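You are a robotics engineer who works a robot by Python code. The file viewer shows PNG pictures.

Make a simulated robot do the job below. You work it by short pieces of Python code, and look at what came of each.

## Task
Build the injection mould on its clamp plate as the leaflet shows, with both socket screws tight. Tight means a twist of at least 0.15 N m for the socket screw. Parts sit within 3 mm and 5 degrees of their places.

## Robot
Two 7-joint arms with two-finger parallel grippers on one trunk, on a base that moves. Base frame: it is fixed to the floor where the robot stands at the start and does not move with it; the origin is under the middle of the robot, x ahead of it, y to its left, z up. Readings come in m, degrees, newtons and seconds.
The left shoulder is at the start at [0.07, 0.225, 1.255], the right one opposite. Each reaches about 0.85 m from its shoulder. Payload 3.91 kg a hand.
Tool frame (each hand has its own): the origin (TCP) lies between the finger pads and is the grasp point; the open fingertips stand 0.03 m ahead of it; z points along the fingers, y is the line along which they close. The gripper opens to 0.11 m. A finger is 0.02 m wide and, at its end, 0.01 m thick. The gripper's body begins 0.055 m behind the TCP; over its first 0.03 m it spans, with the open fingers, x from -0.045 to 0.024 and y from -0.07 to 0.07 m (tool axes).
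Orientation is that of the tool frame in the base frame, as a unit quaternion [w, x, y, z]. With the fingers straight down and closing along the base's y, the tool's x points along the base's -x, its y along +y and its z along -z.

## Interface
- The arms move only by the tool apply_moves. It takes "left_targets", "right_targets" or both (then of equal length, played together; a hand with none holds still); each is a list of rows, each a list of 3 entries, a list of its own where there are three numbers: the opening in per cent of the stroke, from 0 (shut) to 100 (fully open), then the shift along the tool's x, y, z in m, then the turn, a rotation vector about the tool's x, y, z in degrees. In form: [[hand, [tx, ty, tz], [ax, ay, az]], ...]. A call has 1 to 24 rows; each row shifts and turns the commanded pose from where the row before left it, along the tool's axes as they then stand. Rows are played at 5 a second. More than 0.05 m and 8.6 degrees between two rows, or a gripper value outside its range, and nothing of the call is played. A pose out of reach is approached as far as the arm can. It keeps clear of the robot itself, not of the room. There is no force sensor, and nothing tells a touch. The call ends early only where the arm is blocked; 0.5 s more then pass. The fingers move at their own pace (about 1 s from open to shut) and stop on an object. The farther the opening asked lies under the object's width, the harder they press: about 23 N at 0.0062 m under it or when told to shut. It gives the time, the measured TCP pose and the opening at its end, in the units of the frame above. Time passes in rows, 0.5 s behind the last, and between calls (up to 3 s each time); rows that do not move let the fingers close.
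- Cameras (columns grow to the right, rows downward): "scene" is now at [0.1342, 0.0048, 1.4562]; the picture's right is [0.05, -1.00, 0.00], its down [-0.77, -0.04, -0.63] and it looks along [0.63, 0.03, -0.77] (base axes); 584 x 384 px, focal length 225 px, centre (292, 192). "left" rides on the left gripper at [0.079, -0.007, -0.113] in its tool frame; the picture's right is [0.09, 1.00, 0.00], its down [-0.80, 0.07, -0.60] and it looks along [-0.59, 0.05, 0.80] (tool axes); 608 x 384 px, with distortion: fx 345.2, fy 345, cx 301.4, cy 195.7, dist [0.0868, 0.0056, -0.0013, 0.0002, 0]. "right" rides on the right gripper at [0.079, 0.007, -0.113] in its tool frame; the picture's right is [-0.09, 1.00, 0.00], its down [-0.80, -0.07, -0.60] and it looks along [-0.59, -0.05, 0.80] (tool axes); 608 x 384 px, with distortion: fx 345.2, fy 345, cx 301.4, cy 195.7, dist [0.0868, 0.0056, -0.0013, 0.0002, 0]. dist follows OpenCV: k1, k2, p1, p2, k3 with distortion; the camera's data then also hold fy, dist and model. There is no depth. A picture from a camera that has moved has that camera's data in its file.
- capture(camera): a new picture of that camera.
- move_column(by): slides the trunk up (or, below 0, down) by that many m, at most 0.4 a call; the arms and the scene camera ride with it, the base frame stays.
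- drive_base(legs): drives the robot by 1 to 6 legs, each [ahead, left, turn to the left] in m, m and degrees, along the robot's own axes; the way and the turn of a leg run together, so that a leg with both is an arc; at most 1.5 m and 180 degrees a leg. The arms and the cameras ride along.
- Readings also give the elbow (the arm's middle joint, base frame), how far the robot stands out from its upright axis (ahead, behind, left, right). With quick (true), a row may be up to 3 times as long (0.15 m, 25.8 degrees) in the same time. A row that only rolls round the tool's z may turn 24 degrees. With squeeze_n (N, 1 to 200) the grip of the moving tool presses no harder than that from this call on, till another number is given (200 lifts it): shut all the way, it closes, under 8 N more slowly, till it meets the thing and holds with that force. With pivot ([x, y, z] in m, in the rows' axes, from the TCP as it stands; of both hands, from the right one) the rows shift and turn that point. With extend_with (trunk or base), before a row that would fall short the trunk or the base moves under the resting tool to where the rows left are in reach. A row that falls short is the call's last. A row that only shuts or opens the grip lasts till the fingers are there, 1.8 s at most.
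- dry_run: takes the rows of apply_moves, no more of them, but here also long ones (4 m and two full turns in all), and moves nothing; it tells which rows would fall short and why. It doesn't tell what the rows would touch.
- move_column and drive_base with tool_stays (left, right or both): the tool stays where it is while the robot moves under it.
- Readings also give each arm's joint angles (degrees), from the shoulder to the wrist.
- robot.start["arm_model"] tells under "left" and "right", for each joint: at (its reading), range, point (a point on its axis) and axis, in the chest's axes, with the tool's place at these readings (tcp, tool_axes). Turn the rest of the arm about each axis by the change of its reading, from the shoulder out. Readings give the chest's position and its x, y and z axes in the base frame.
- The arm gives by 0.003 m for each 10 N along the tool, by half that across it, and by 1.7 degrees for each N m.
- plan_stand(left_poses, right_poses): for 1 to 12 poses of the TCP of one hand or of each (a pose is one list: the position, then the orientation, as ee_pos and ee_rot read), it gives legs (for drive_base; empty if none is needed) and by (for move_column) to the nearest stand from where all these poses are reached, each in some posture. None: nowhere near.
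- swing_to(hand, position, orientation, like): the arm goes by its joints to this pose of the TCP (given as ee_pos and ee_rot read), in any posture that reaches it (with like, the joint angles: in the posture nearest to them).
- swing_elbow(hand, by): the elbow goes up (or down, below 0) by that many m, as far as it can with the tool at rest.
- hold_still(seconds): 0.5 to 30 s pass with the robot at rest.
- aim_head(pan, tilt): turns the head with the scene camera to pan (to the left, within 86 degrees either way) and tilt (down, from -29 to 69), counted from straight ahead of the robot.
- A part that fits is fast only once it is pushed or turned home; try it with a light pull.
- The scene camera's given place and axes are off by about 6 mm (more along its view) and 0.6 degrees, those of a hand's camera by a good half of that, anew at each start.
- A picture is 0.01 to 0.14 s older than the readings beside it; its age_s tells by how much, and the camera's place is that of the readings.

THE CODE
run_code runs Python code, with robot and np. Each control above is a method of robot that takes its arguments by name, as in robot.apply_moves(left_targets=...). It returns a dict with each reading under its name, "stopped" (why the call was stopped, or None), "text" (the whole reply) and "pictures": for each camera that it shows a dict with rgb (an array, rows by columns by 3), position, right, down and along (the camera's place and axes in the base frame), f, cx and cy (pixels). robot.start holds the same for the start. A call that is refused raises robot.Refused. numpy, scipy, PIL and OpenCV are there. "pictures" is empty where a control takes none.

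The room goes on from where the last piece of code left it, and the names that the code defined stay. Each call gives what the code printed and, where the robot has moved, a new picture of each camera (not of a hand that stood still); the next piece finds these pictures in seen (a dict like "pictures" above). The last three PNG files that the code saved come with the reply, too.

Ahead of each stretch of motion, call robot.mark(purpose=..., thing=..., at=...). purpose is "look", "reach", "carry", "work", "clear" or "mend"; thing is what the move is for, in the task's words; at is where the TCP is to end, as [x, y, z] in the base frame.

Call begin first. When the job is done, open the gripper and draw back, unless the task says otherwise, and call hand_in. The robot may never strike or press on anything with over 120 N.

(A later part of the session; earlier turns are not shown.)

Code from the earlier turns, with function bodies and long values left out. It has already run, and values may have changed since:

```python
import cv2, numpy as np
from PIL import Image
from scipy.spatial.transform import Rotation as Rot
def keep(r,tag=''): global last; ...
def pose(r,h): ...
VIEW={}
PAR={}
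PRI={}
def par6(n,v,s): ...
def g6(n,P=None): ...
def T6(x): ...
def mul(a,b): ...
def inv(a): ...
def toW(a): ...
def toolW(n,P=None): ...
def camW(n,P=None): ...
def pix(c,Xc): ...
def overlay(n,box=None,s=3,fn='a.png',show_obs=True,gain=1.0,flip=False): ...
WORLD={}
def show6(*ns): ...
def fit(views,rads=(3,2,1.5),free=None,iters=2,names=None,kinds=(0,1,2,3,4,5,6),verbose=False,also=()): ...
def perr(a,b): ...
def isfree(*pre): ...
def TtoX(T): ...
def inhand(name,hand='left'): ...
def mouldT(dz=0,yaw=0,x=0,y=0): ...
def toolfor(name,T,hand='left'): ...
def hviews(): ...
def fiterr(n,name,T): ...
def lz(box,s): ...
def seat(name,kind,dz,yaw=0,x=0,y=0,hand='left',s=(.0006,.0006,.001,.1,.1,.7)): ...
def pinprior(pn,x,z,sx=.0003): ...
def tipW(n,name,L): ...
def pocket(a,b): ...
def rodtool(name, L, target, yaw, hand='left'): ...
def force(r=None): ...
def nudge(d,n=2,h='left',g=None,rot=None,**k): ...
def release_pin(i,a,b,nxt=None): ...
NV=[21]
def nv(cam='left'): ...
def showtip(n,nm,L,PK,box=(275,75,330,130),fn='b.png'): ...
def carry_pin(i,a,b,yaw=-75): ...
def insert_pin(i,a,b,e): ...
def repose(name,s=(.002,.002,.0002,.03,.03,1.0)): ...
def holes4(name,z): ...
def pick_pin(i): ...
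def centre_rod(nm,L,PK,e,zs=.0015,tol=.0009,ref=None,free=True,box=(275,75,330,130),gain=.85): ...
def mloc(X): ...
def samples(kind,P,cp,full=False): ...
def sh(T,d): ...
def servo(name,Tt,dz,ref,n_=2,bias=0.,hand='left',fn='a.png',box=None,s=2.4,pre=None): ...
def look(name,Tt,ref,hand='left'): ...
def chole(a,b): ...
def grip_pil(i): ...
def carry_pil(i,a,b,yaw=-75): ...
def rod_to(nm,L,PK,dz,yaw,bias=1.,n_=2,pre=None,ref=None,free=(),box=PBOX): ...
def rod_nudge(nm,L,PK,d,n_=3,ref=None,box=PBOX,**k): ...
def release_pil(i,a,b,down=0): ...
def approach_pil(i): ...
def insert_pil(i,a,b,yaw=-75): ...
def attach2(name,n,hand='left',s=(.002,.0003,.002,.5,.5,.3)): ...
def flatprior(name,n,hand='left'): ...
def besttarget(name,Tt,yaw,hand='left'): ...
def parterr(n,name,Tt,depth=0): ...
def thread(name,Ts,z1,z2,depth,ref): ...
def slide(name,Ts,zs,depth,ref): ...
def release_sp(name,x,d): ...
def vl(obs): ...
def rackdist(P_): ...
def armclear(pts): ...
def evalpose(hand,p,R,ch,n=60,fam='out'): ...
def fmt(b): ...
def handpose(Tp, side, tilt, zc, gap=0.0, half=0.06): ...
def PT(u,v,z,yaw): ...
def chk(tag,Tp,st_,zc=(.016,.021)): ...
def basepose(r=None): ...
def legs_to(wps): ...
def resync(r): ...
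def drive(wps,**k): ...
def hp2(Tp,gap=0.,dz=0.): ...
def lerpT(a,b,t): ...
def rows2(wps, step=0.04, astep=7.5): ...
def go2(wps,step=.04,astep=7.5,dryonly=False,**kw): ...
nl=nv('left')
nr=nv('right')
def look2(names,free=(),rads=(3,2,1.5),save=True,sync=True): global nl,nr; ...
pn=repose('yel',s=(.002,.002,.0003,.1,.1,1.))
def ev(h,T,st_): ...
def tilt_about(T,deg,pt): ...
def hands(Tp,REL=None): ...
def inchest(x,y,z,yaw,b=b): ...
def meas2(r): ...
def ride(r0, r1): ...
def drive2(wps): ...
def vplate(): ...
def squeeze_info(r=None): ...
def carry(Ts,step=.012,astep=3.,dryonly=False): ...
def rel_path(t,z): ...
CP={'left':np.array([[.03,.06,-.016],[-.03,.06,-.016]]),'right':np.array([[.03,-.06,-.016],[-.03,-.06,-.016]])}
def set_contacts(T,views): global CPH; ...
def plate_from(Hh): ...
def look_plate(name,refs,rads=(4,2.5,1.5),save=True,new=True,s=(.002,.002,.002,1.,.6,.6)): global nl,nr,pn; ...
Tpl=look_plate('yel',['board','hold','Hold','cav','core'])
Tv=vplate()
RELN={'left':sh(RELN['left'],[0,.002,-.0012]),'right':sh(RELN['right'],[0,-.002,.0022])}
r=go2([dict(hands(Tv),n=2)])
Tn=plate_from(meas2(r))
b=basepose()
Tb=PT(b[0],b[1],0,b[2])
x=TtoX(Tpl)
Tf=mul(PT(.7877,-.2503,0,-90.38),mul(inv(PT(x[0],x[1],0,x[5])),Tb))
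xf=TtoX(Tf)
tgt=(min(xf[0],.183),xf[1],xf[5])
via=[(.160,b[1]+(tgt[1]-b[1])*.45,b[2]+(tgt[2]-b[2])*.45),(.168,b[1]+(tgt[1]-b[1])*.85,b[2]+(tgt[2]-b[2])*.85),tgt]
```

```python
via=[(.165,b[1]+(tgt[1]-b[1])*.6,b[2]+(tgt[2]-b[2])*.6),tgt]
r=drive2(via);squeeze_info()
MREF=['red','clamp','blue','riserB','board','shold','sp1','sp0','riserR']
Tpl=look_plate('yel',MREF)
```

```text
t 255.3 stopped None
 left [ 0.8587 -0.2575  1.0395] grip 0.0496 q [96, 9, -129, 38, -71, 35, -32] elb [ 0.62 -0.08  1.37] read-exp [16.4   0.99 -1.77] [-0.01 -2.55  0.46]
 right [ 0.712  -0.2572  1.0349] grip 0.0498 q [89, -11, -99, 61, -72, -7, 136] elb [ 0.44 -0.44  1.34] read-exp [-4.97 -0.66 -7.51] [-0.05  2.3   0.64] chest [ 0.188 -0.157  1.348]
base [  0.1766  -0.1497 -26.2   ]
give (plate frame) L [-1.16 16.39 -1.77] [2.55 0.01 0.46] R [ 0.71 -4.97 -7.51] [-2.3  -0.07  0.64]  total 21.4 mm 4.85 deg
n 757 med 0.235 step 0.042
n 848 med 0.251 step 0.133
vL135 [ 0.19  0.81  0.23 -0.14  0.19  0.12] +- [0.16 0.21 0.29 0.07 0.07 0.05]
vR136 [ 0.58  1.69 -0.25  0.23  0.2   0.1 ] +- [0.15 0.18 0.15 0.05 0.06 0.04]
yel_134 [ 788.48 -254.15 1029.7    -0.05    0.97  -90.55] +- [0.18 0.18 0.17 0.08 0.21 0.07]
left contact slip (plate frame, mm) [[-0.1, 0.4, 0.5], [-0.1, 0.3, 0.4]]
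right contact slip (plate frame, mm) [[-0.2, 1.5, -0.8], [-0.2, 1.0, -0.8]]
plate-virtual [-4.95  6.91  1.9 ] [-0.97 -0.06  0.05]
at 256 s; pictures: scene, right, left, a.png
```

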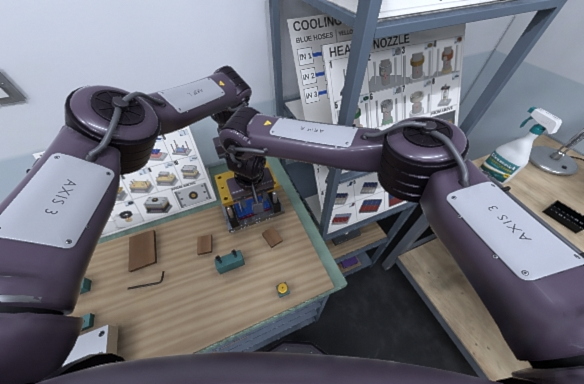

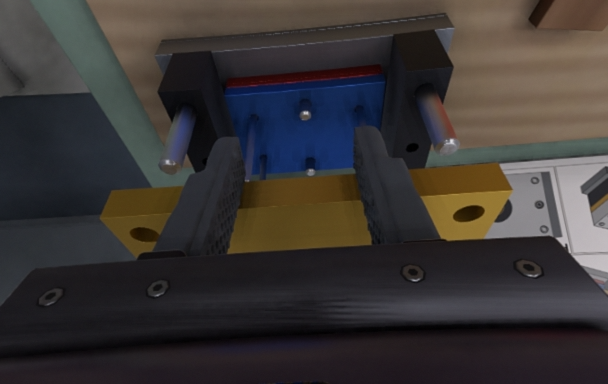

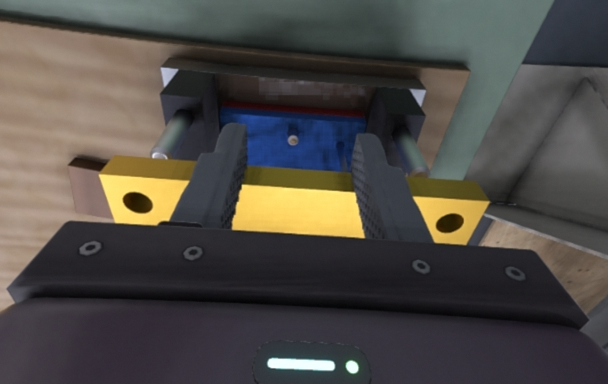

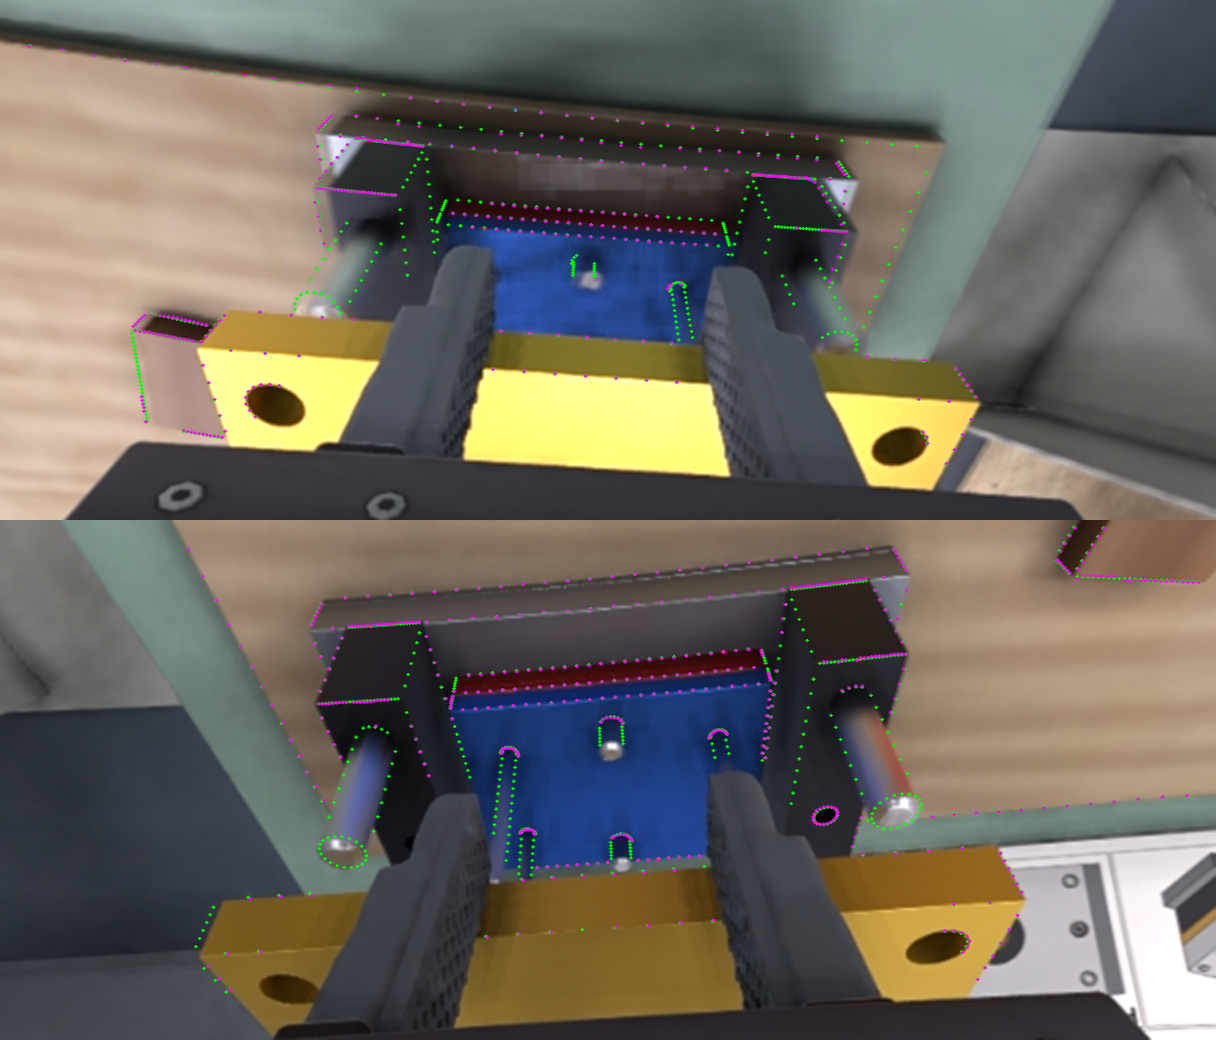

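```python
def loosen(n,s=(.004,.4)):
    for i in range(6): PRI['v%s.%d'%(n,i)]=(0.,s[0] if i<3 else s[1])
for n in(nl,nr): loosen(n);VIEW[n]['obs']={}
# right view + plate first, then the left from the plate, then everything
fit([nr],(4,2.5,1.5),isfree('v'+nr),names=['red','clamp','blue','sp1','sp0','riserB','board']);show6('v'+nr)
A=toolW(nr);d=perr(A,toW(pose(last,'right')));print(d)
for i in range(3): PAR['v%s.%d'%(nl,i)]=PAR['v%s.%d'%(nr,i)]
for i in range(3,6): PAR['v%s.%d'%(nl,i)]=0
par6(pn,TtoX(plate_from({VIEW[n]['cam']:toolW(n) for n in(nl,nr)})),(.004,.004,.004,1,1,1))
fit([nl,nr],(4,2.5,1.5),isfree('v'+nl,pn),names=['yel'],also=());show6('v'+nl,pn)
Image.fromarray(np.vstack([overlay(n,(110,20,500,230),3,fn=None,gain=1.5) for n in(nl,nr)])).save('a.png')
```

```text
n 407 med 0.201 step 0.001
vR136 [ 0.92  2.26  0.1   0.13  0.4  -0.06] +- [0.2  0.34 0.18 0.11 0.09 0.08]
(array([1.87, 4.58, 0.91]), array([ 0.  ,  0.42, -0.07]))
n 517 med 0.193 step 0.006
vL135 [ 1.34  1.6   1.2  -0.02  0.01 -0.17] +- [0.21 0.48 0.81 0.34 0.35 0.34]
yel_134 [ 789.71 -253.04 1030.01   -0.2     0.32  -90.55] +- [0.17 0.12 0.39 0.21 0.42 0.27]
at 256 s; pictures: a.png
```

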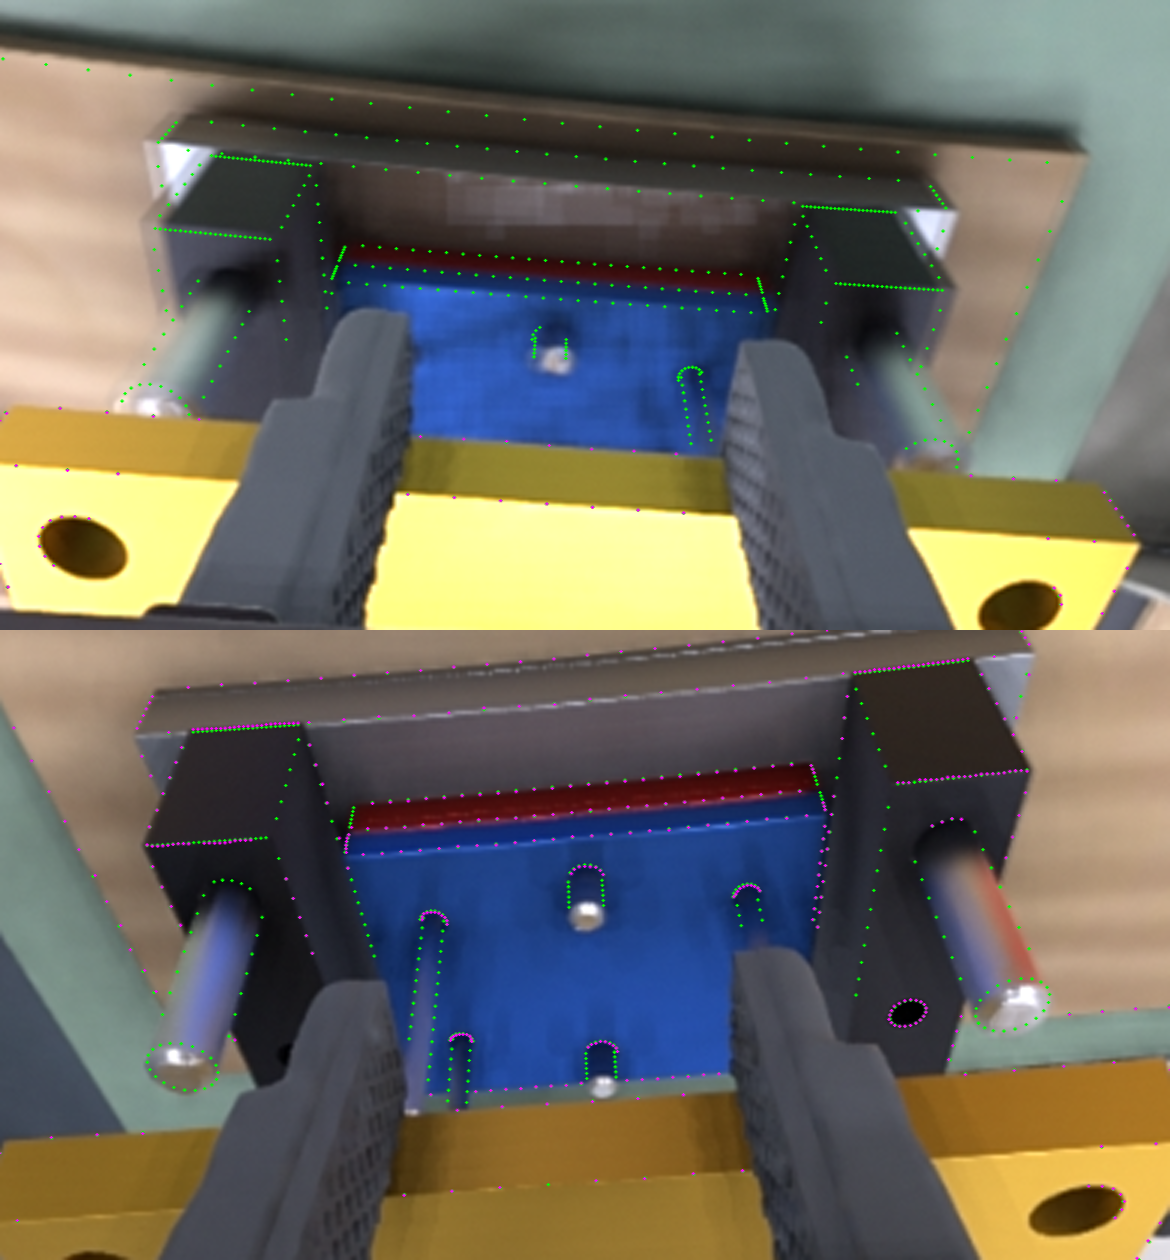

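```python
MREF=['red','clamp','blue','riserB','shold','sp1','sp0','riserR','board']
def look_plate(name,refs,rads=(3,2,1.5),save=True,s=(.003,.003,.003,1.,1.,.6),d0=None,box=(70,20,540,240)):
    global pn,nl,nr,VB
    sp=WORLD[name];pn='%s_%d'%(name,NV[0]);par6(pn,TtoX(plate_from(meas2(last))),s);WORLD[name]=(sp[0],pn,'w');nl=nv('left');nr=nv('right')
    for n in(nl,nr):
        loosen(n,(.003,.3))
        for i in range(6): PAR['v%s.%d'%(n,i)]=VB[VIEW[n]['cam']][i]
    par6(pn,TtoX(plate_from({VIEW[n]['cam']:toolW(n) for n in(nl,nr)})),s)
    fit([nl,nr],(4,2.5),isfree('v'+nl,'v'+nr),names=refs,verbose=False)
    par6(pn,TtoX(plate_from({VIEW[n]['cam']:toolW(n) for n in(nl,nr)})),s)
    fit([nl,nr],(4,)+tuple(rads),isfree('v'+nl,'v'+nr,pn),names=[name]+refs);show6('v'+nl,'v'+nr,pn)
    T=T6(g6(pn))
    for n in(nl,nr):
        h=VIEW[n]['cam'];VB[h]=np.array(g6('v'+n));A=mul(inv(T),toolW(n));print(h,'contact slip (mm)',((CPH[h]@A[1].T+A[0]-CP[h])*1e3).round(1).tolist())
    if save: Image.fromarray(np.vstack([overlay(n,box,2.5,fn=None,gain=1.4) for n in(nl,nr)])).save('a.png')
    E=mul(inv(mouldT(0,180)),T);print('plate in mould frame (x=-v,y=+u): mm',(E[0]*1e3).round(2),'deg',np.degrees(Rot.from_matrix(E[1]).as_rotvec()).round(2))
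    return T
VB={'left':np.array(g6('v'+nl)),'right':np.array(g6('v'+nr))}
Tpl=look_plate('yel',MREF)
```

```text
n 839 med 0.208 step 0.019
n 943 med 0.213 step 0.007
vL137 [ 1.2   2.42  0.78 -0.3   0.26  0.12] +- [0.17 0.18 0.22 0.06 0.08 0.04]
vR138 [ 0.56  2.57 -0.03  0.03  0.23 -0.02] +- [0.16 0.2  0.15 0.06 0.07 0.05]
yel_136 [ 789.18 -252.72 1029.87   -0.25    0.5   -90.46] +- [0.17 0.16 0.15 0.08 0.16 0.07]
left contact slip (mm) [[-0.2, 0.1, 0.3], [-0.2, 0.0, 0.2]]
right contact slip (mm) [[0.3, 0.5, -0.3], [0.3, 0.3, -0.3]]
plate in mould frame (x=-v,y=+u): mm [  2.41   1.54 137.26] deg [-0.53 -0.27 -0.08]
at 256 s; pictures: a.png
```

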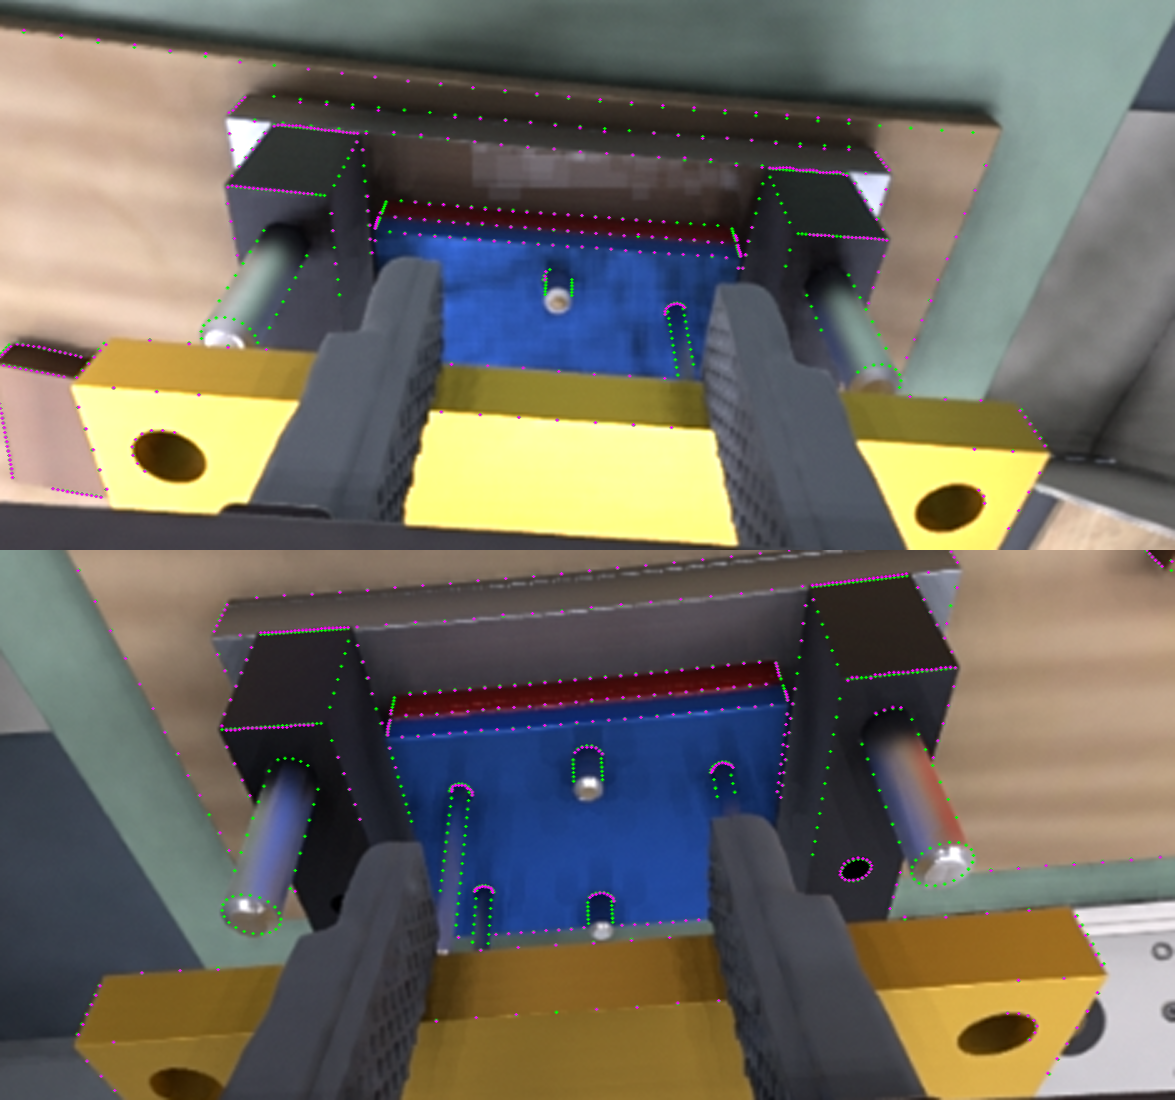

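```python
def plate_to(z,x=0,y=0,n=3,rot=(0,0,0),mid=None,gainr=1.):
    Tt=mul(mouldT(0,180),T6([x,y,z,*rot]));D=mul(Tt,inv(Tpl));Tv=vplate();w=[]
    if mid is not None:
        Dm=mul(mul(mouldT(0,180),T6([x,y,mid,*rot])),inv(Tpl));w.append(dict(hands(mul(Dm,Tv)),n=2))
    r=go2(w+[dict(hands(mul(D,Tv)),n=n)]);squeeze_info(r);return r
r=plate_to(.117,n=2,mid=.127)
Tpl=look_plate('yel',MREF)
```

```text
t 257.4 stopped None
 left [ 0.8575 -0.2496  1.0189] grip 0.0496 q [95, 10, -128, 39, -69, 32, -31] elb [ 0.62 -0.07  1.36] read-exp [16.8   6.46 -2.58] [-0.37 -2.6   0.38]
 right [ 0.7111 -0.2497  1.0142] grip 0.0498 q [86, -11, -101, 61, -70, -9, 136] elb [ 0.44 -0.44  1.33] read-exp [-4.22  4.52 -7.27] [-0.5   2.25  0.42] chest [ 0.189 -0.153  1.348]
give (plate frame) L [-6.6  16.72 -2.76] [ 2.6  -0.34  0.39] R [-4.45 -4.33 -7.25] [-2.25 -0.52  0.41]  total 21.0 mm 4.85 deg
n 682 med 0.248 step 0.119
n 838 med 0.222 step 0.012
vL139 [ 0.59 -1.26  0.93 -0.19  0.27  0.09] +- [0.15 0.18 0.19 0.06 0.08 0.04]
vR140 [ 0.38 -0.35  0.79  0.06  0.27  0.11] +- [0.16 0.19 0.14 0.06 0.08 0.05]
yel_138 [ 787.12 -251.11 1009.85   -0.15    0.15  -90.42] +- [0.16 0.15 0.13 0.08 0.16 0.07]
left contact slip (mm) [[-0.2, 0.0, 0.2], [-0.2, 0.0, 0.2]]
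right contact slip (mm) [[0.3, 0.5, -0.2], [0.3, 0.2, -0.3]]
plate in mould frame (x=-v,y=+u): mm [  0.81  -0.53 117.24] deg [-0.18 -0.16 -0.03]
at 257 s; pictures: scene, right, left, a.png
```

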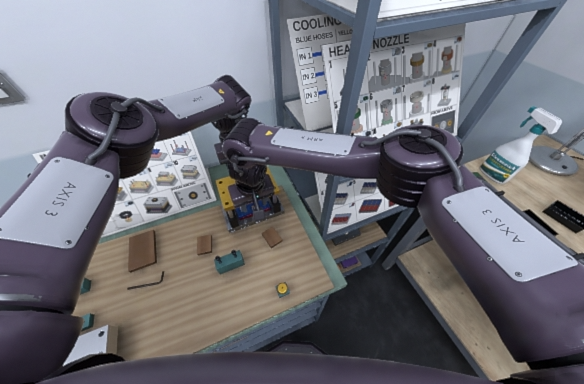

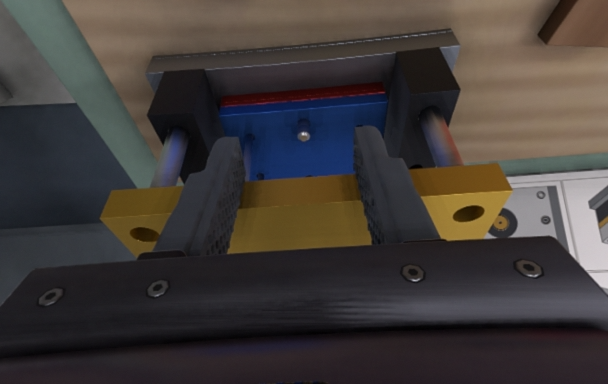

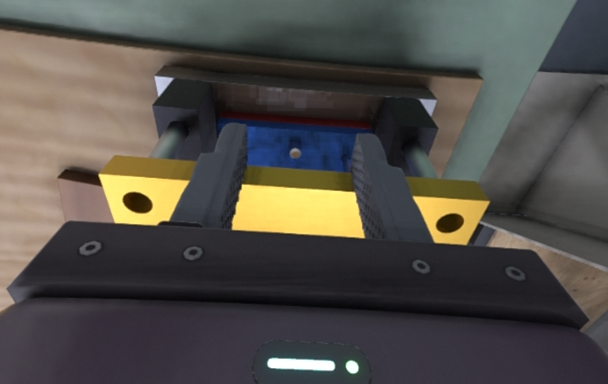

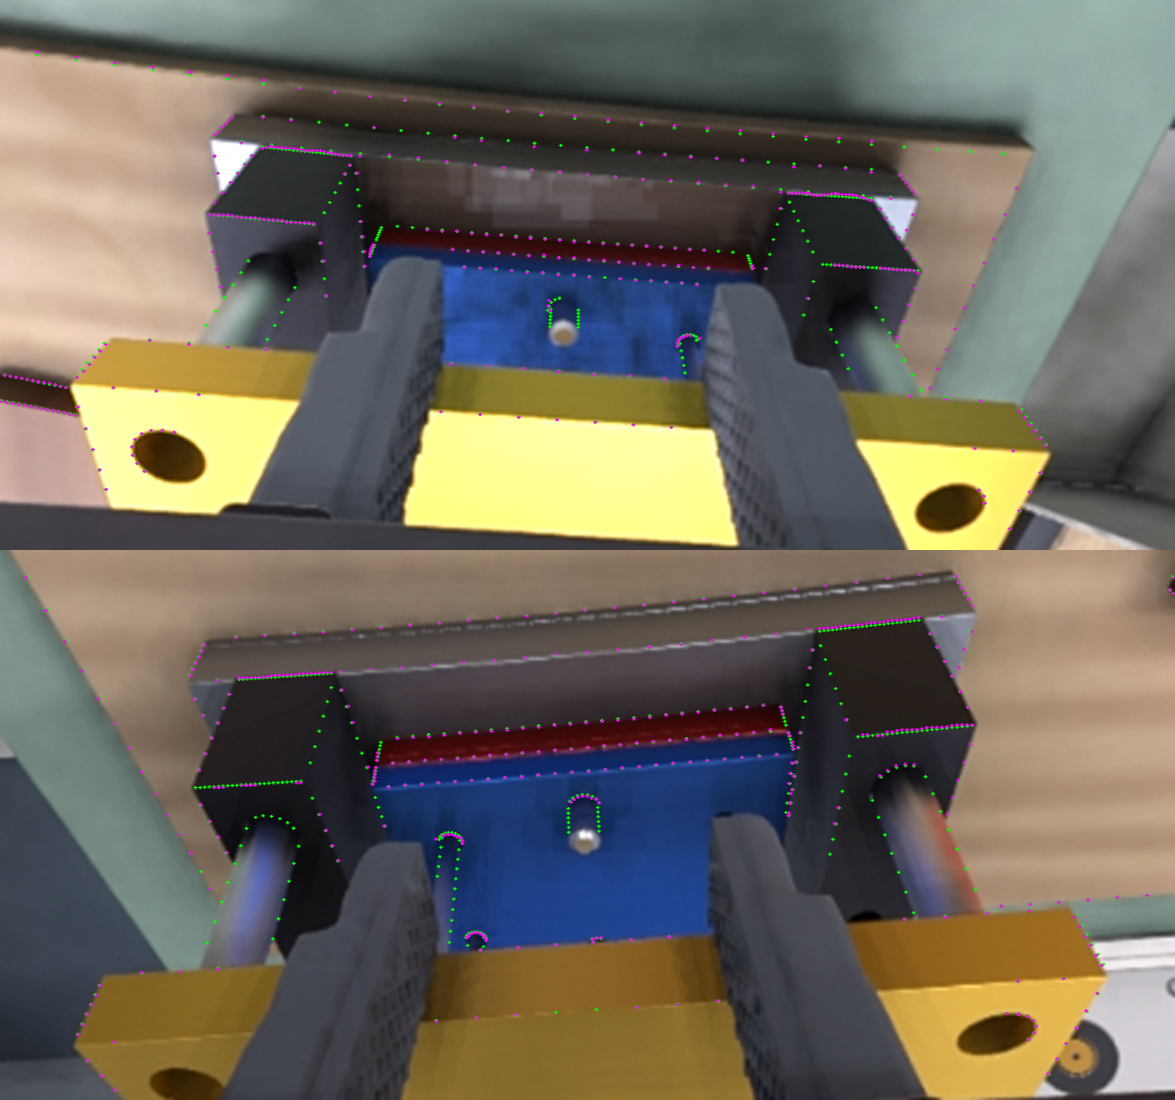

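```python
r=plate_to(.105,n=3,mid=.114)
Tpl=look_plate('yel',MREF)
```

```text
t 258.8 stopped None
 left [ 0.8583 -0.2493  1.0077] grip 0.0496 q [93, 10, -128, 38, -68, 32, -31] elb [ 0.62 -0.08  1.35] read-exp [17.07  5.92 -1.7 ] [-0.53 -2.31  0.45]
 right [ 0.7127 -0.2497  1.0018] grip 0.0498 q [85, -11, -102, 60, -68, -10, 135] elb [ 0.44 -0.44  1.32] read-exp [-3.12  3.85 -7.2 ] [-0.57  2.43  0.52] chest [ 0.189 -0.153  1.348]
give (plate frame) L [-6.05 16.99 -1.95] [ 2.31 -0.5   0.48] R [-3.77 -3.25 -7.19] [-2.43 -0.58  0.5 ]  total 20.2 mm 4.74 deg
n 671 med 0.223 step 0.071
n 773 med 0.235 step 0.006
vL141 [ 0.91 -0.75  0.82 -0.18  0.08  0.02] +- [0.14 0.17 0.18 0.06 0.08 0.04]
vR142 [-0.33 -0.01  0.1  -0.01  0.17  0.02] +- [0.16 0.19 0.13 0.06 0.09 0.06]
yel_140 [ 787.91 -250.27  997.3    -0.13    0.08  -90.38] +- [0.15 0.14 0.12 0.08 0.15 0.07]
left contact slip (mm) [[-0.2, 0.0, 0.3], [-0.2, 0.0, 0.2]]
right contact slip (mm) [[0.3, 0.6, -0.3], [0.3, 0.4, -0.4]]
plate in mould frame (x=-v,y=+u): mm [ -0.02   0.25 104.69] deg [-0.11 -0.14  0.01]
at 259 s; pictures: scene, right, left, a.png
```

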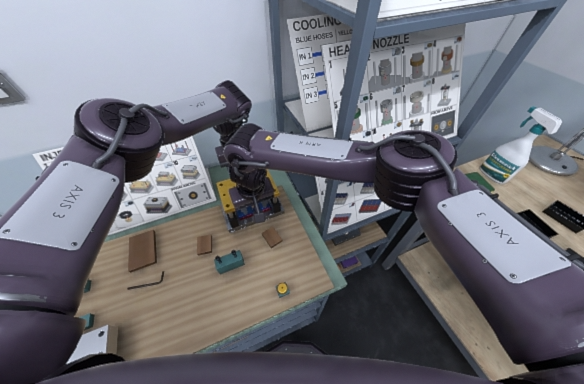

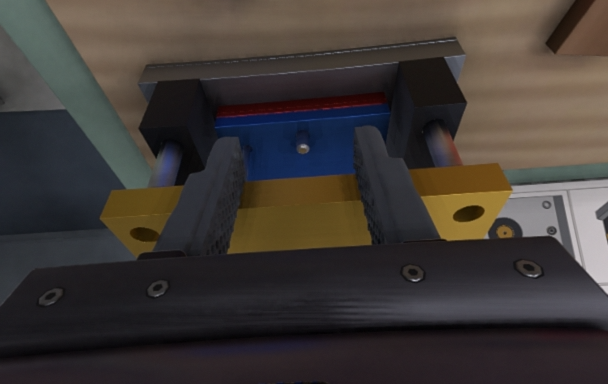

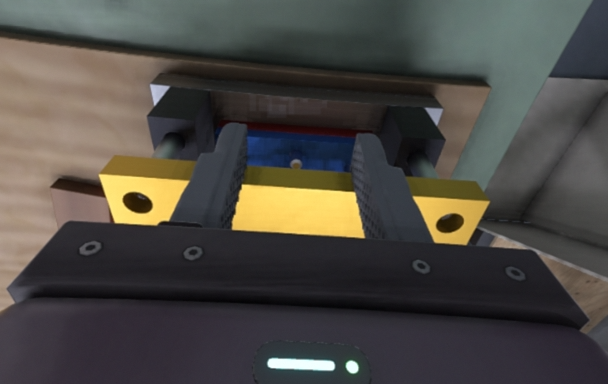

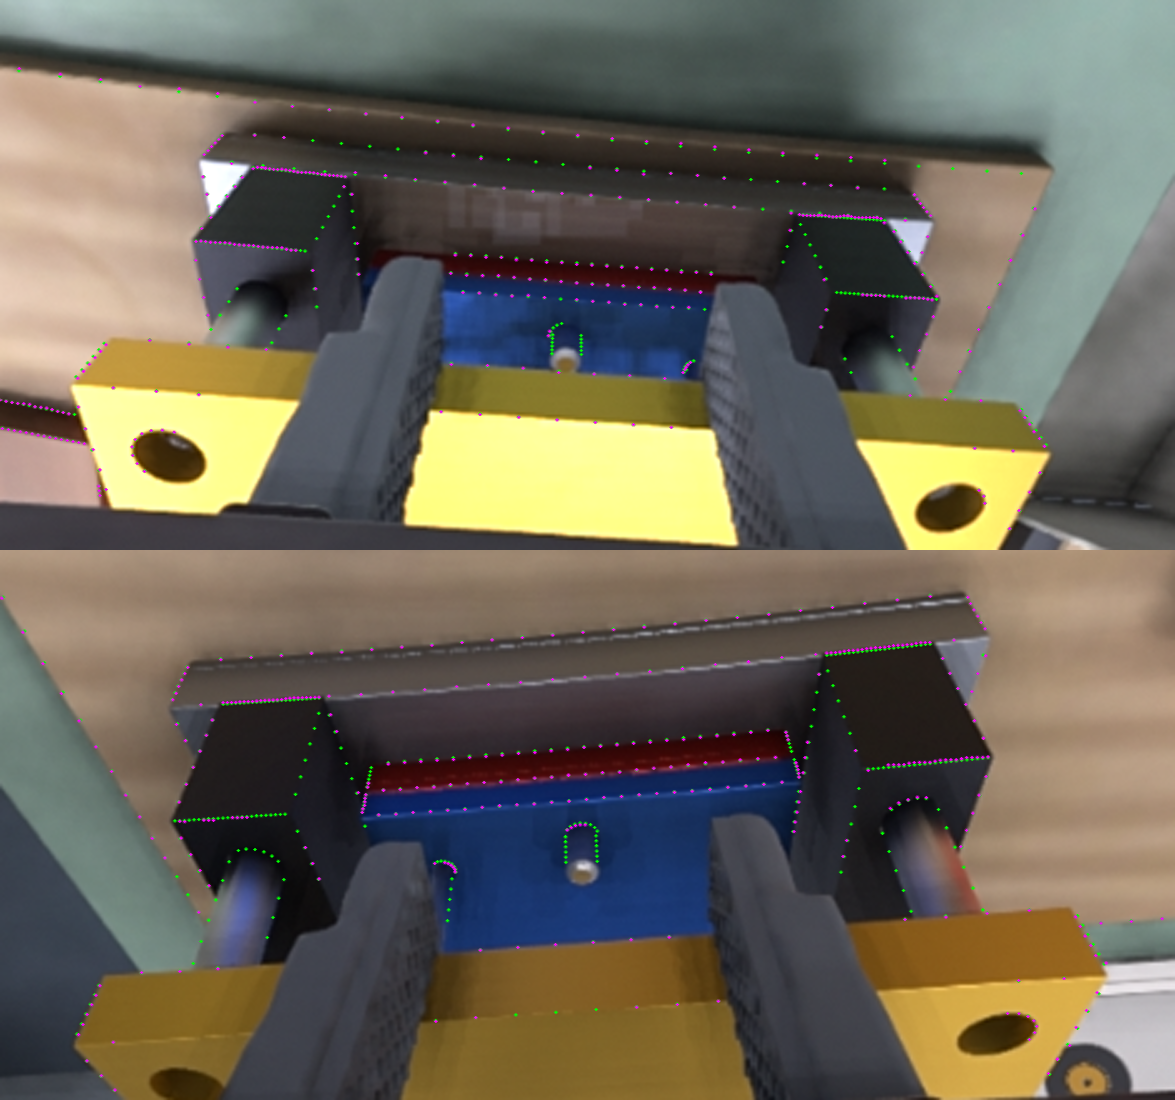

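```python
r=plate_to(.094,n=3)
Tpl=look_plate('yel',MREF)
```

```text
t 259.9 stopped None
 left [ 0.8583 -0.2493  0.998 ] grip 0.0496 q [92, 9, -129, 36, -67, 32, -31] elb [ 0.62 -0.08  1.35] read-exp [17.33  5.98 -0.8 ] [-0.32 -2.29  0.44]
 right [ 0.7125 -0.2491  0.9897] grip 0.0497 q [84, -11, -102, 60, -67, -10, 134] elb [ 0.44 -0.44  1.31] read-exp [-3.12  4.46 -8.47] [-0.44  1.97  0.44] chest [ 0.189 -0.153  1.348]
give (plate frame) L [-6.11 17.27 -1.11] [ 2.29 -0.3   0.47] R [-4.35 -3.28 -8.47] [-1.97 -0.45  0.43]  total 20.6 mm 4.26 deg
n 641 med 0.231 step 0.012
n 743 med 0.262 step 0.006
vL143 [ 1.19 -0.47  0.79 -0.16  0.13  0.07] +- [0.13 0.17 0.17 0.06 0.08 0.04]
vR144 [-0.02 -0.31  0.2  -0.    0.16 -0.01] +- [0.15 0.18 0.12 0.06 0.09 0.06]
yel_142 [ 787.86 -250.53  986.53    0.19   -1.37  -90.33] +- [0.14 0.14 0.12 0.08 0.15 0.07]
left contact slip (mm) [[-0.1, -0.1, 0.1], [-0.1, -0.1, 0.1]]
right contact slip (mm) [[0.1, 0.4, -0.2], [0.1, 0.3, -0.3]]
plate in mould frame (x=-v,y=+u): mm [ 0.24  0.19 93.91] deg [1.34 0.18 0.06]
at 260 s; pictures: scene, right, left, a.png
```

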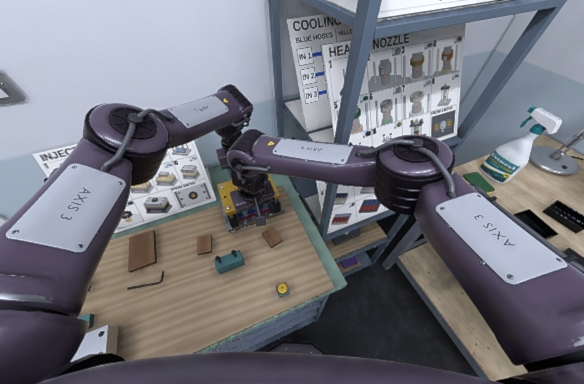

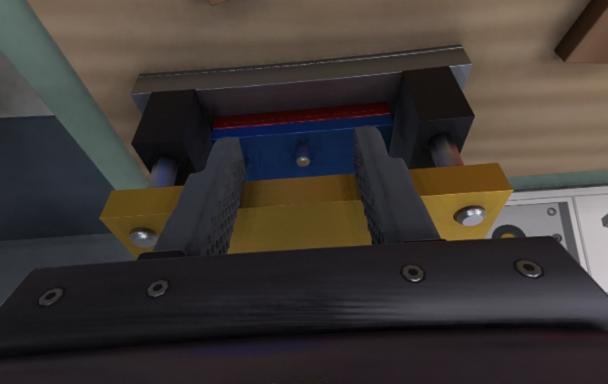

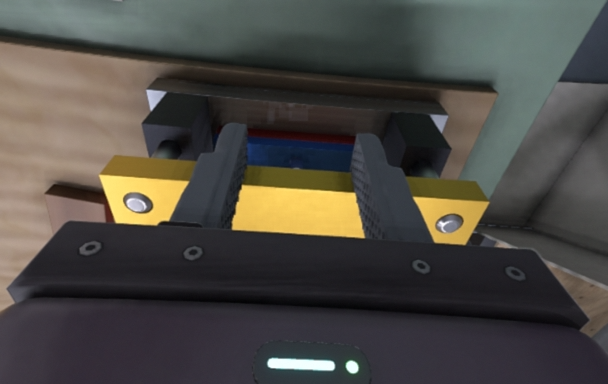

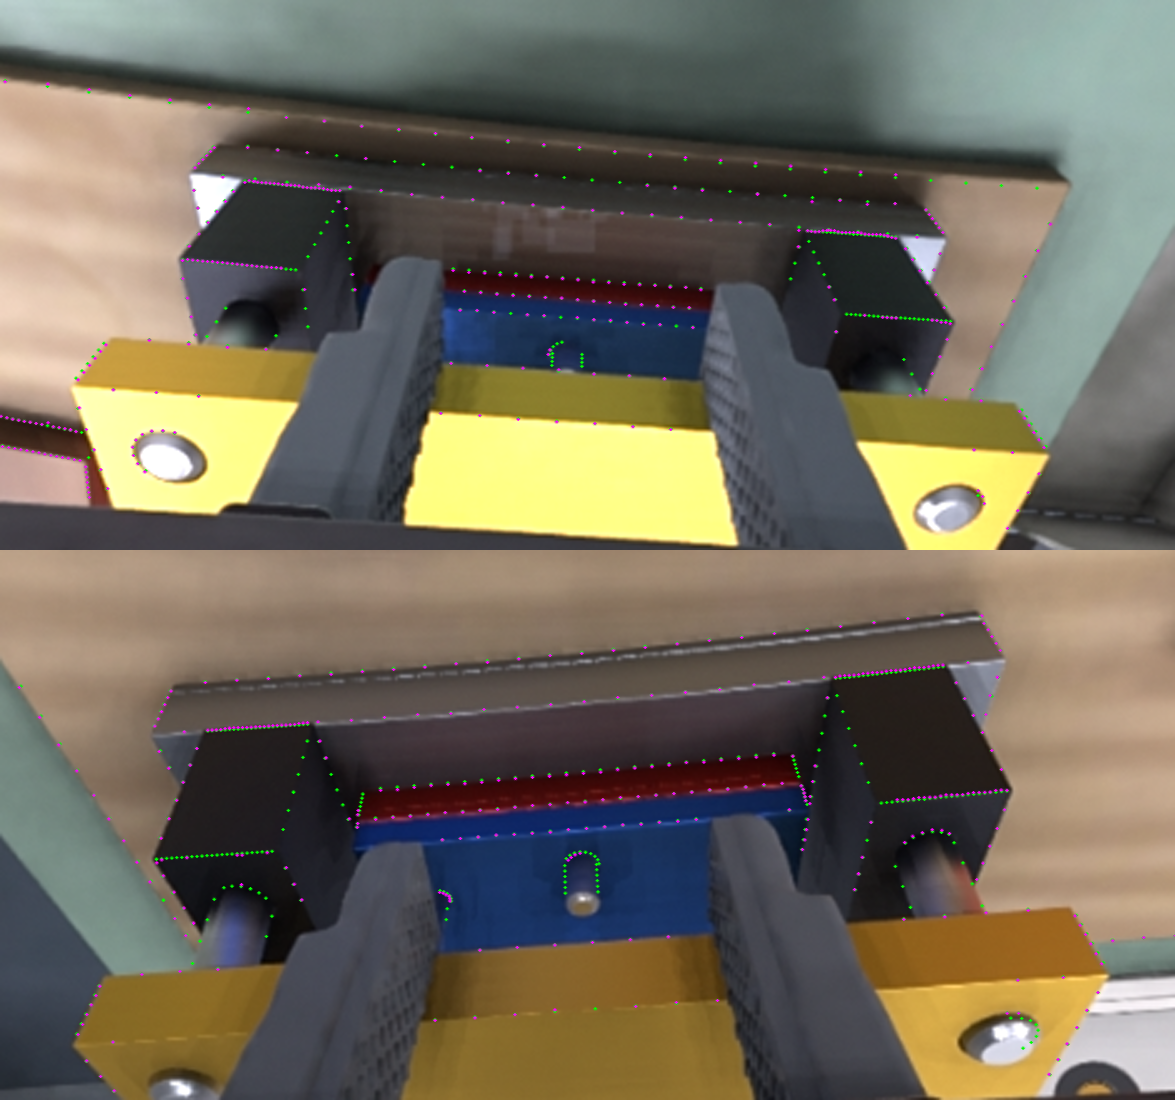

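```python
r=plate_to(.075,n=3,mid=.088,rot=(.2,0,0))
Tpl=look_plate('yel',MREF)
```

```text
t 261.2 stopped None
 left [ 0.8583 -0.2504  0.9766] grip 0.0496 q [88, 5, -133, 29, -66, 37, -32] elb [ 0.62 -0.1   1.32] read-exp [17.29  4.65 -2.24] [-0.1  -2.17  0.17]
 right [ 0.7109 -0.2491  0.9715] grip 0.0497 q [82, -12, -103, 56, -66, -10, 133] elb [ 0.44 -0.43  1.3 ] read-exp [-4.79  4.05 -9.2 ] [-0.05  2.    0.3 ] chest [ 0.189 -0.153  1.348]
give (plate frame) L [-4.8  17.26 -2.18] [ 2.17 -0.08  0.18] R [-3.94 -4.77 -9.25] [-2.   -0.07  0.29]  total 22.0 mm 4.17 deg
n 593 med 0.273 step 0.034
n 680 med 0.249 step 0.01
vL145 [ 0.63 -0.66  1.14 -0.09  0.06  0.1 ] +- [0.12 0.2  0.17 0.07 0.08 0.05]
vR146 [-0.12 -0.12  0.55  0.03  0.07 -0.01] +- [0.15 0.19 0.12 0.07 0.1  0.07]
yel_144 [ 787.36 -250.56  966.68    0.32    0.    -90.73] +- [0.15 0.15 0.11 0.08 0.15 0.07]
left contact slip (mm) [[-0.2, 0.2, 0.5], [-0.2, 0.2, 0.4]]
right contact slip (mm) [[0.1, 0.5, -0.1], [0.1, 0.2, -0.3]]
plate in mould frame (x=-v,y=+u): mm [ 0.28 -0.32 74.07] deg [-0.03  0.31 -0.35]
at 261 s; pictures: scene, right, left, a.png
```

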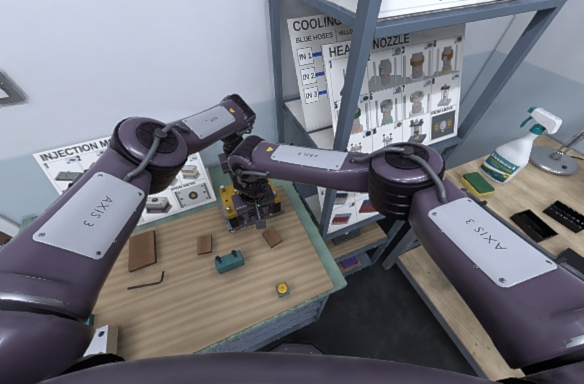

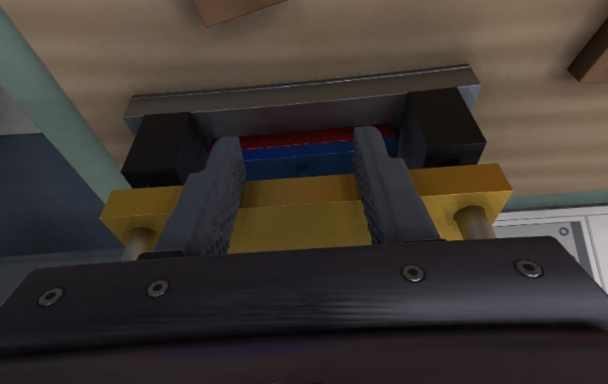

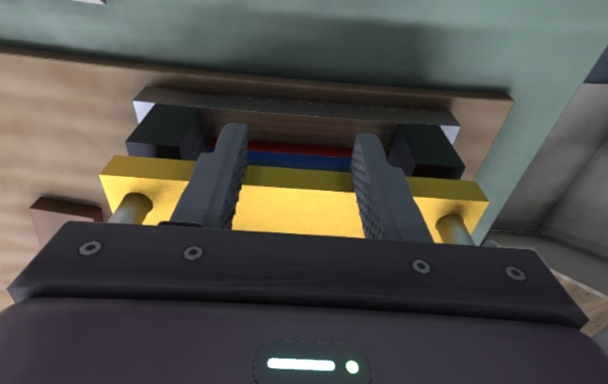

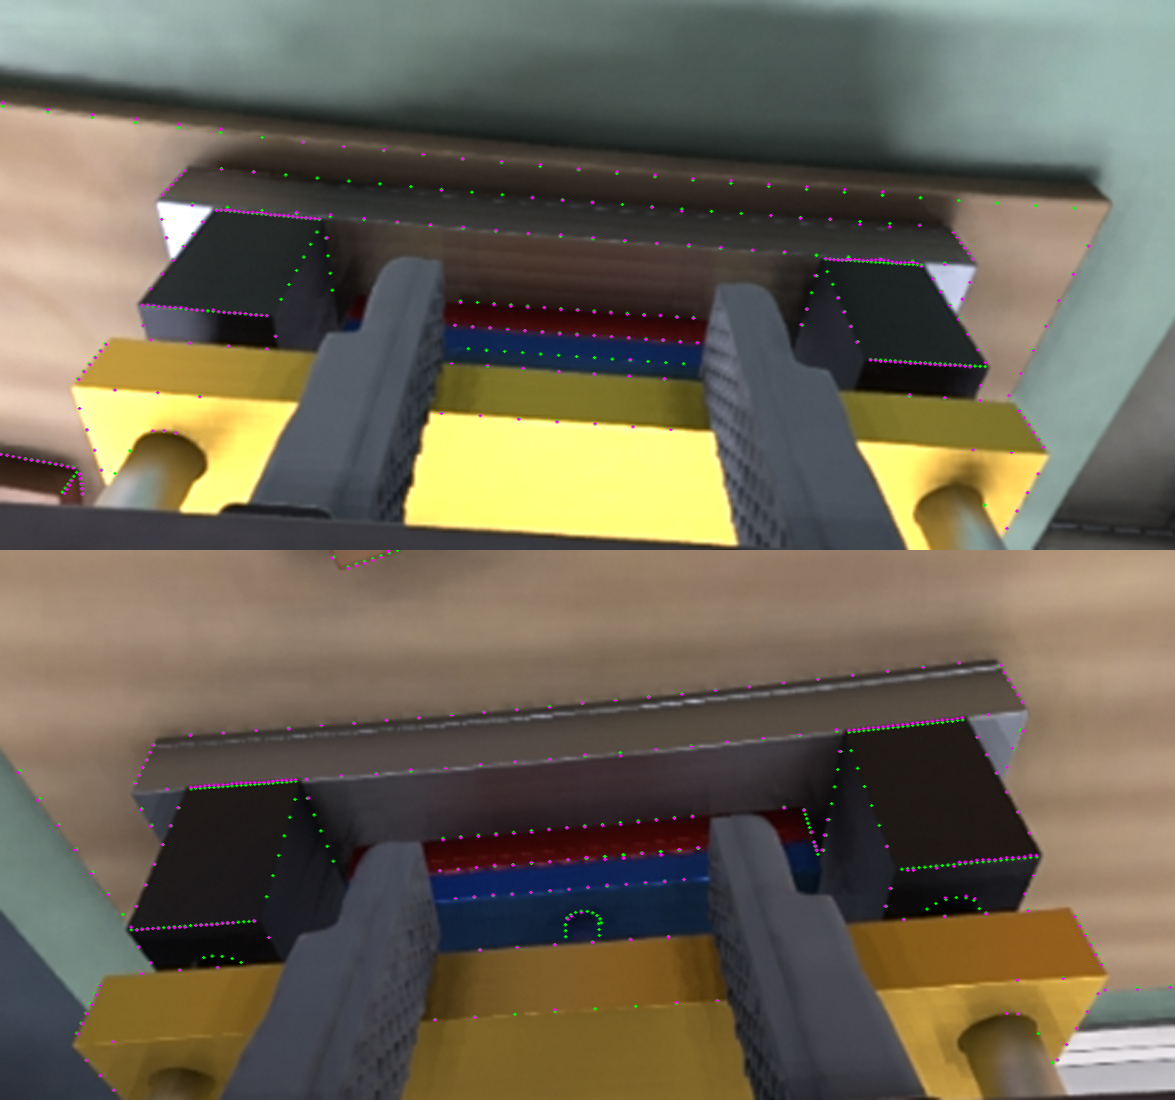

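```python
r=plate_to(.0585,n=3,rot=(0,0,-.1))
Tpl=look_plate('yel',MREF)
```

```text
t 262.3 stopped None
 left [ 0.8587 -0.2497  0.9644] grip 0.0496 q [86, 4, -134, 26, -64, 38, -32] elb [ 0.61 -0.1   1.31] read-exp [17.38  4.82  1.07] [ 0.01 -2.26  0.39]
 right [ 0.7122 -0.2486  0.9594] grip 0.0497 q [80, -14, -104, 54, -65, -10, 132] elb [ 0.44 -0.43  1.29] read-exp [-3.77  4.55 -5.7 ] [-0.25  2.01  0.33] chest [ 0.186 -0.151  1.349]
give (plate frame) L [-4.91 17.35  1.15] [2.26 0.02 0.39] R [-4.52 -3.76 -5.73] [-2.   -0.26  0.32]  total 21.1 mm 4.26 deg
n 477 med 0.267 step 0.107
n 523 med 0.237 step 0.025
vL147 [ 0.89 -0.8   0.51 -0.05  0.11 -0.07] +- [0.18 0.23 0.24 0.09 0.15 0.07]
vR148 [-0.33  0.   -0.66  0.1  -0.06  0.17] +- [0.15 0.18 0.15 0.07 0.14 0.07]
yel_146 [ 787.17 -250.31  954.02   -0.05   -0.17  -90.35] +- [0.17 0.15 0.15 0.09 0.17 0.08]
left contact slip (mm) [[-0.1, 0.3, 0.4], [-0.1, 0.3, 0.6]]
right contact slip (mm) [[0.4, 0.4, -0.3], [0.4, 0.1, -0.5]]
plate in mould frame (x=-v,y=+u): mm [ 0.03 -0.51 61.41] deg [ 0.14 -0.06  0.03]
at 262 s; pictures: scene, right, left, a.png
```

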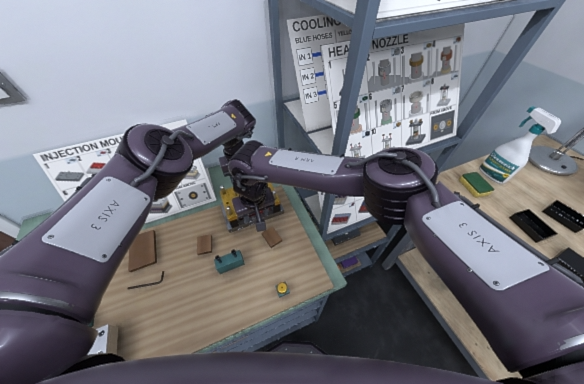

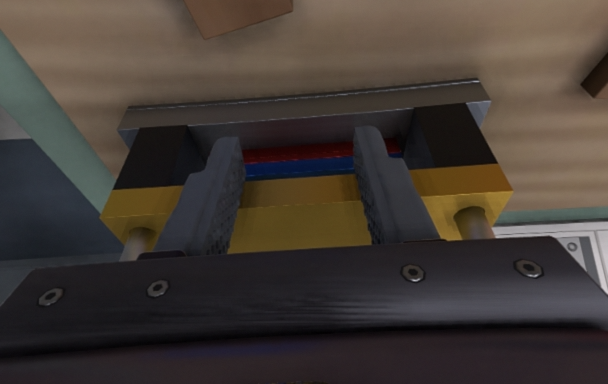

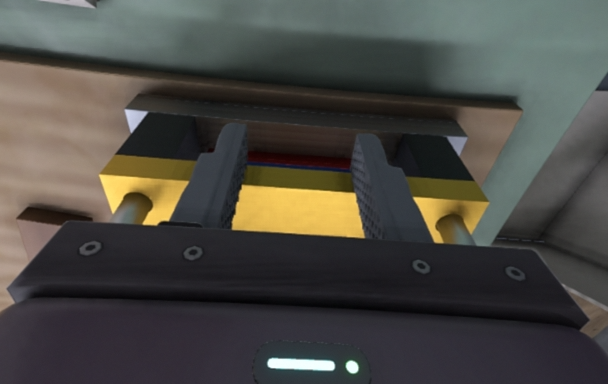

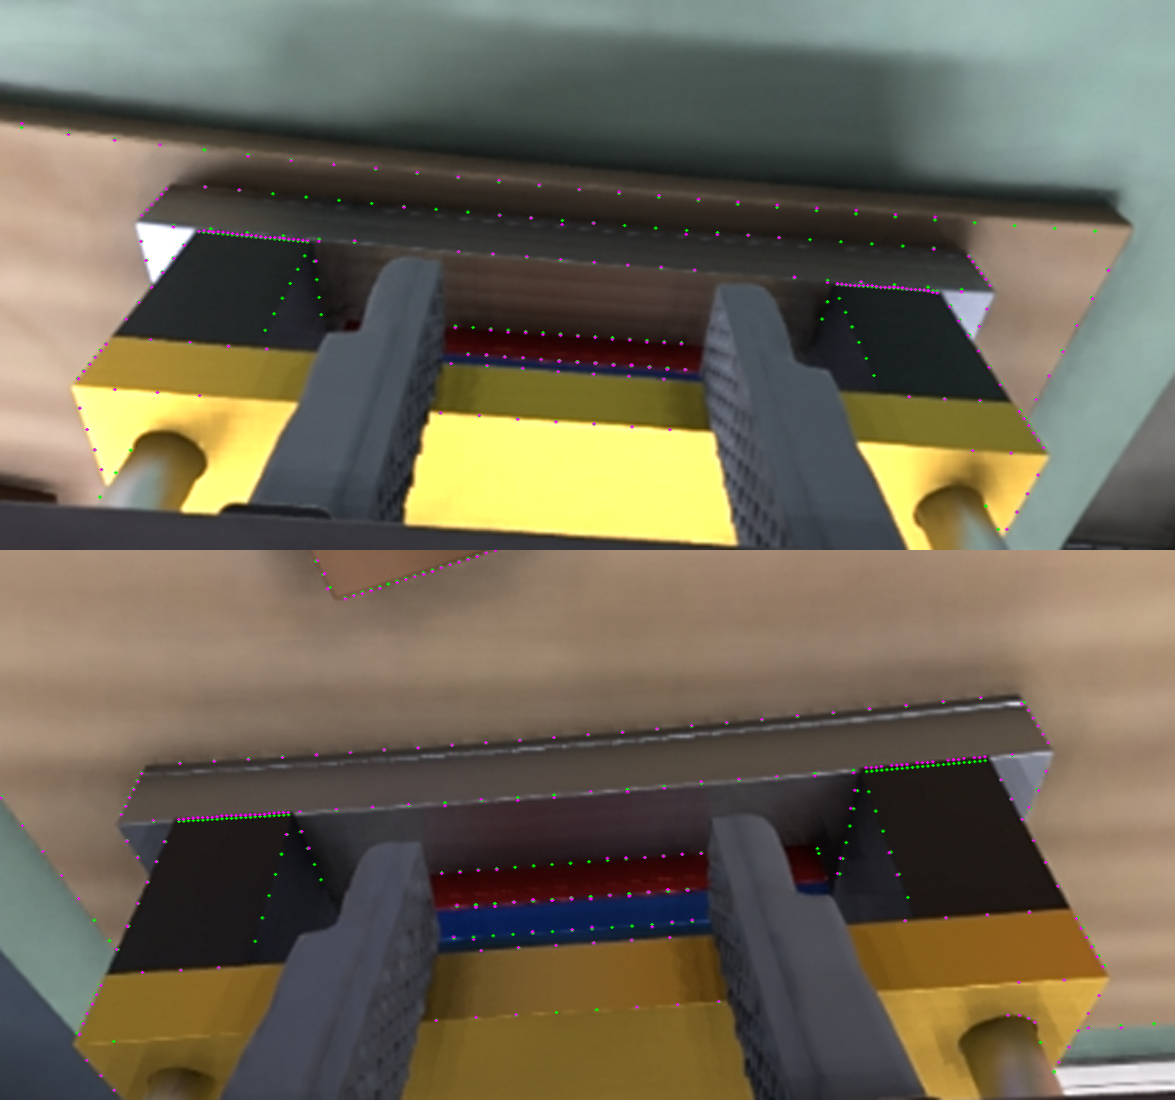

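```python
seat('yel','yel',.0615,0,0,0) if False else None
# rectify the leaflet from the stored views that see it best
def leafpt(a,b):  # a along v, b up the board
    return np.array([.894+b*np.sin(np.radians(29.5)),a,.871+b*np.cos(np.radians(29.5))])
sc=[]
for n,c in VIEW.items():
    if c['cam']=='scene' or 'base' not in c: continue
    try: cp,cR=camW(n)
    except Exception as e: continue
    X=leafpt(.065,.125);Xc=(X-cp)@cR
    if Xc[2]>0.05:
        p=pix(c,Xc[None])[0]
        if 20<p[0]<590 and 10<p[1]<250: sc.append((round(Xc[2],3),n,p.round()))
print(sorted(sc)[:20])
```

```text
[(np.float64(0.346), 'L4', array([544., 237.])), (np.float64(0.391), 'L2', array([298., 130.]))]
at 262 s; pictures: none, as the robot has not moved
```

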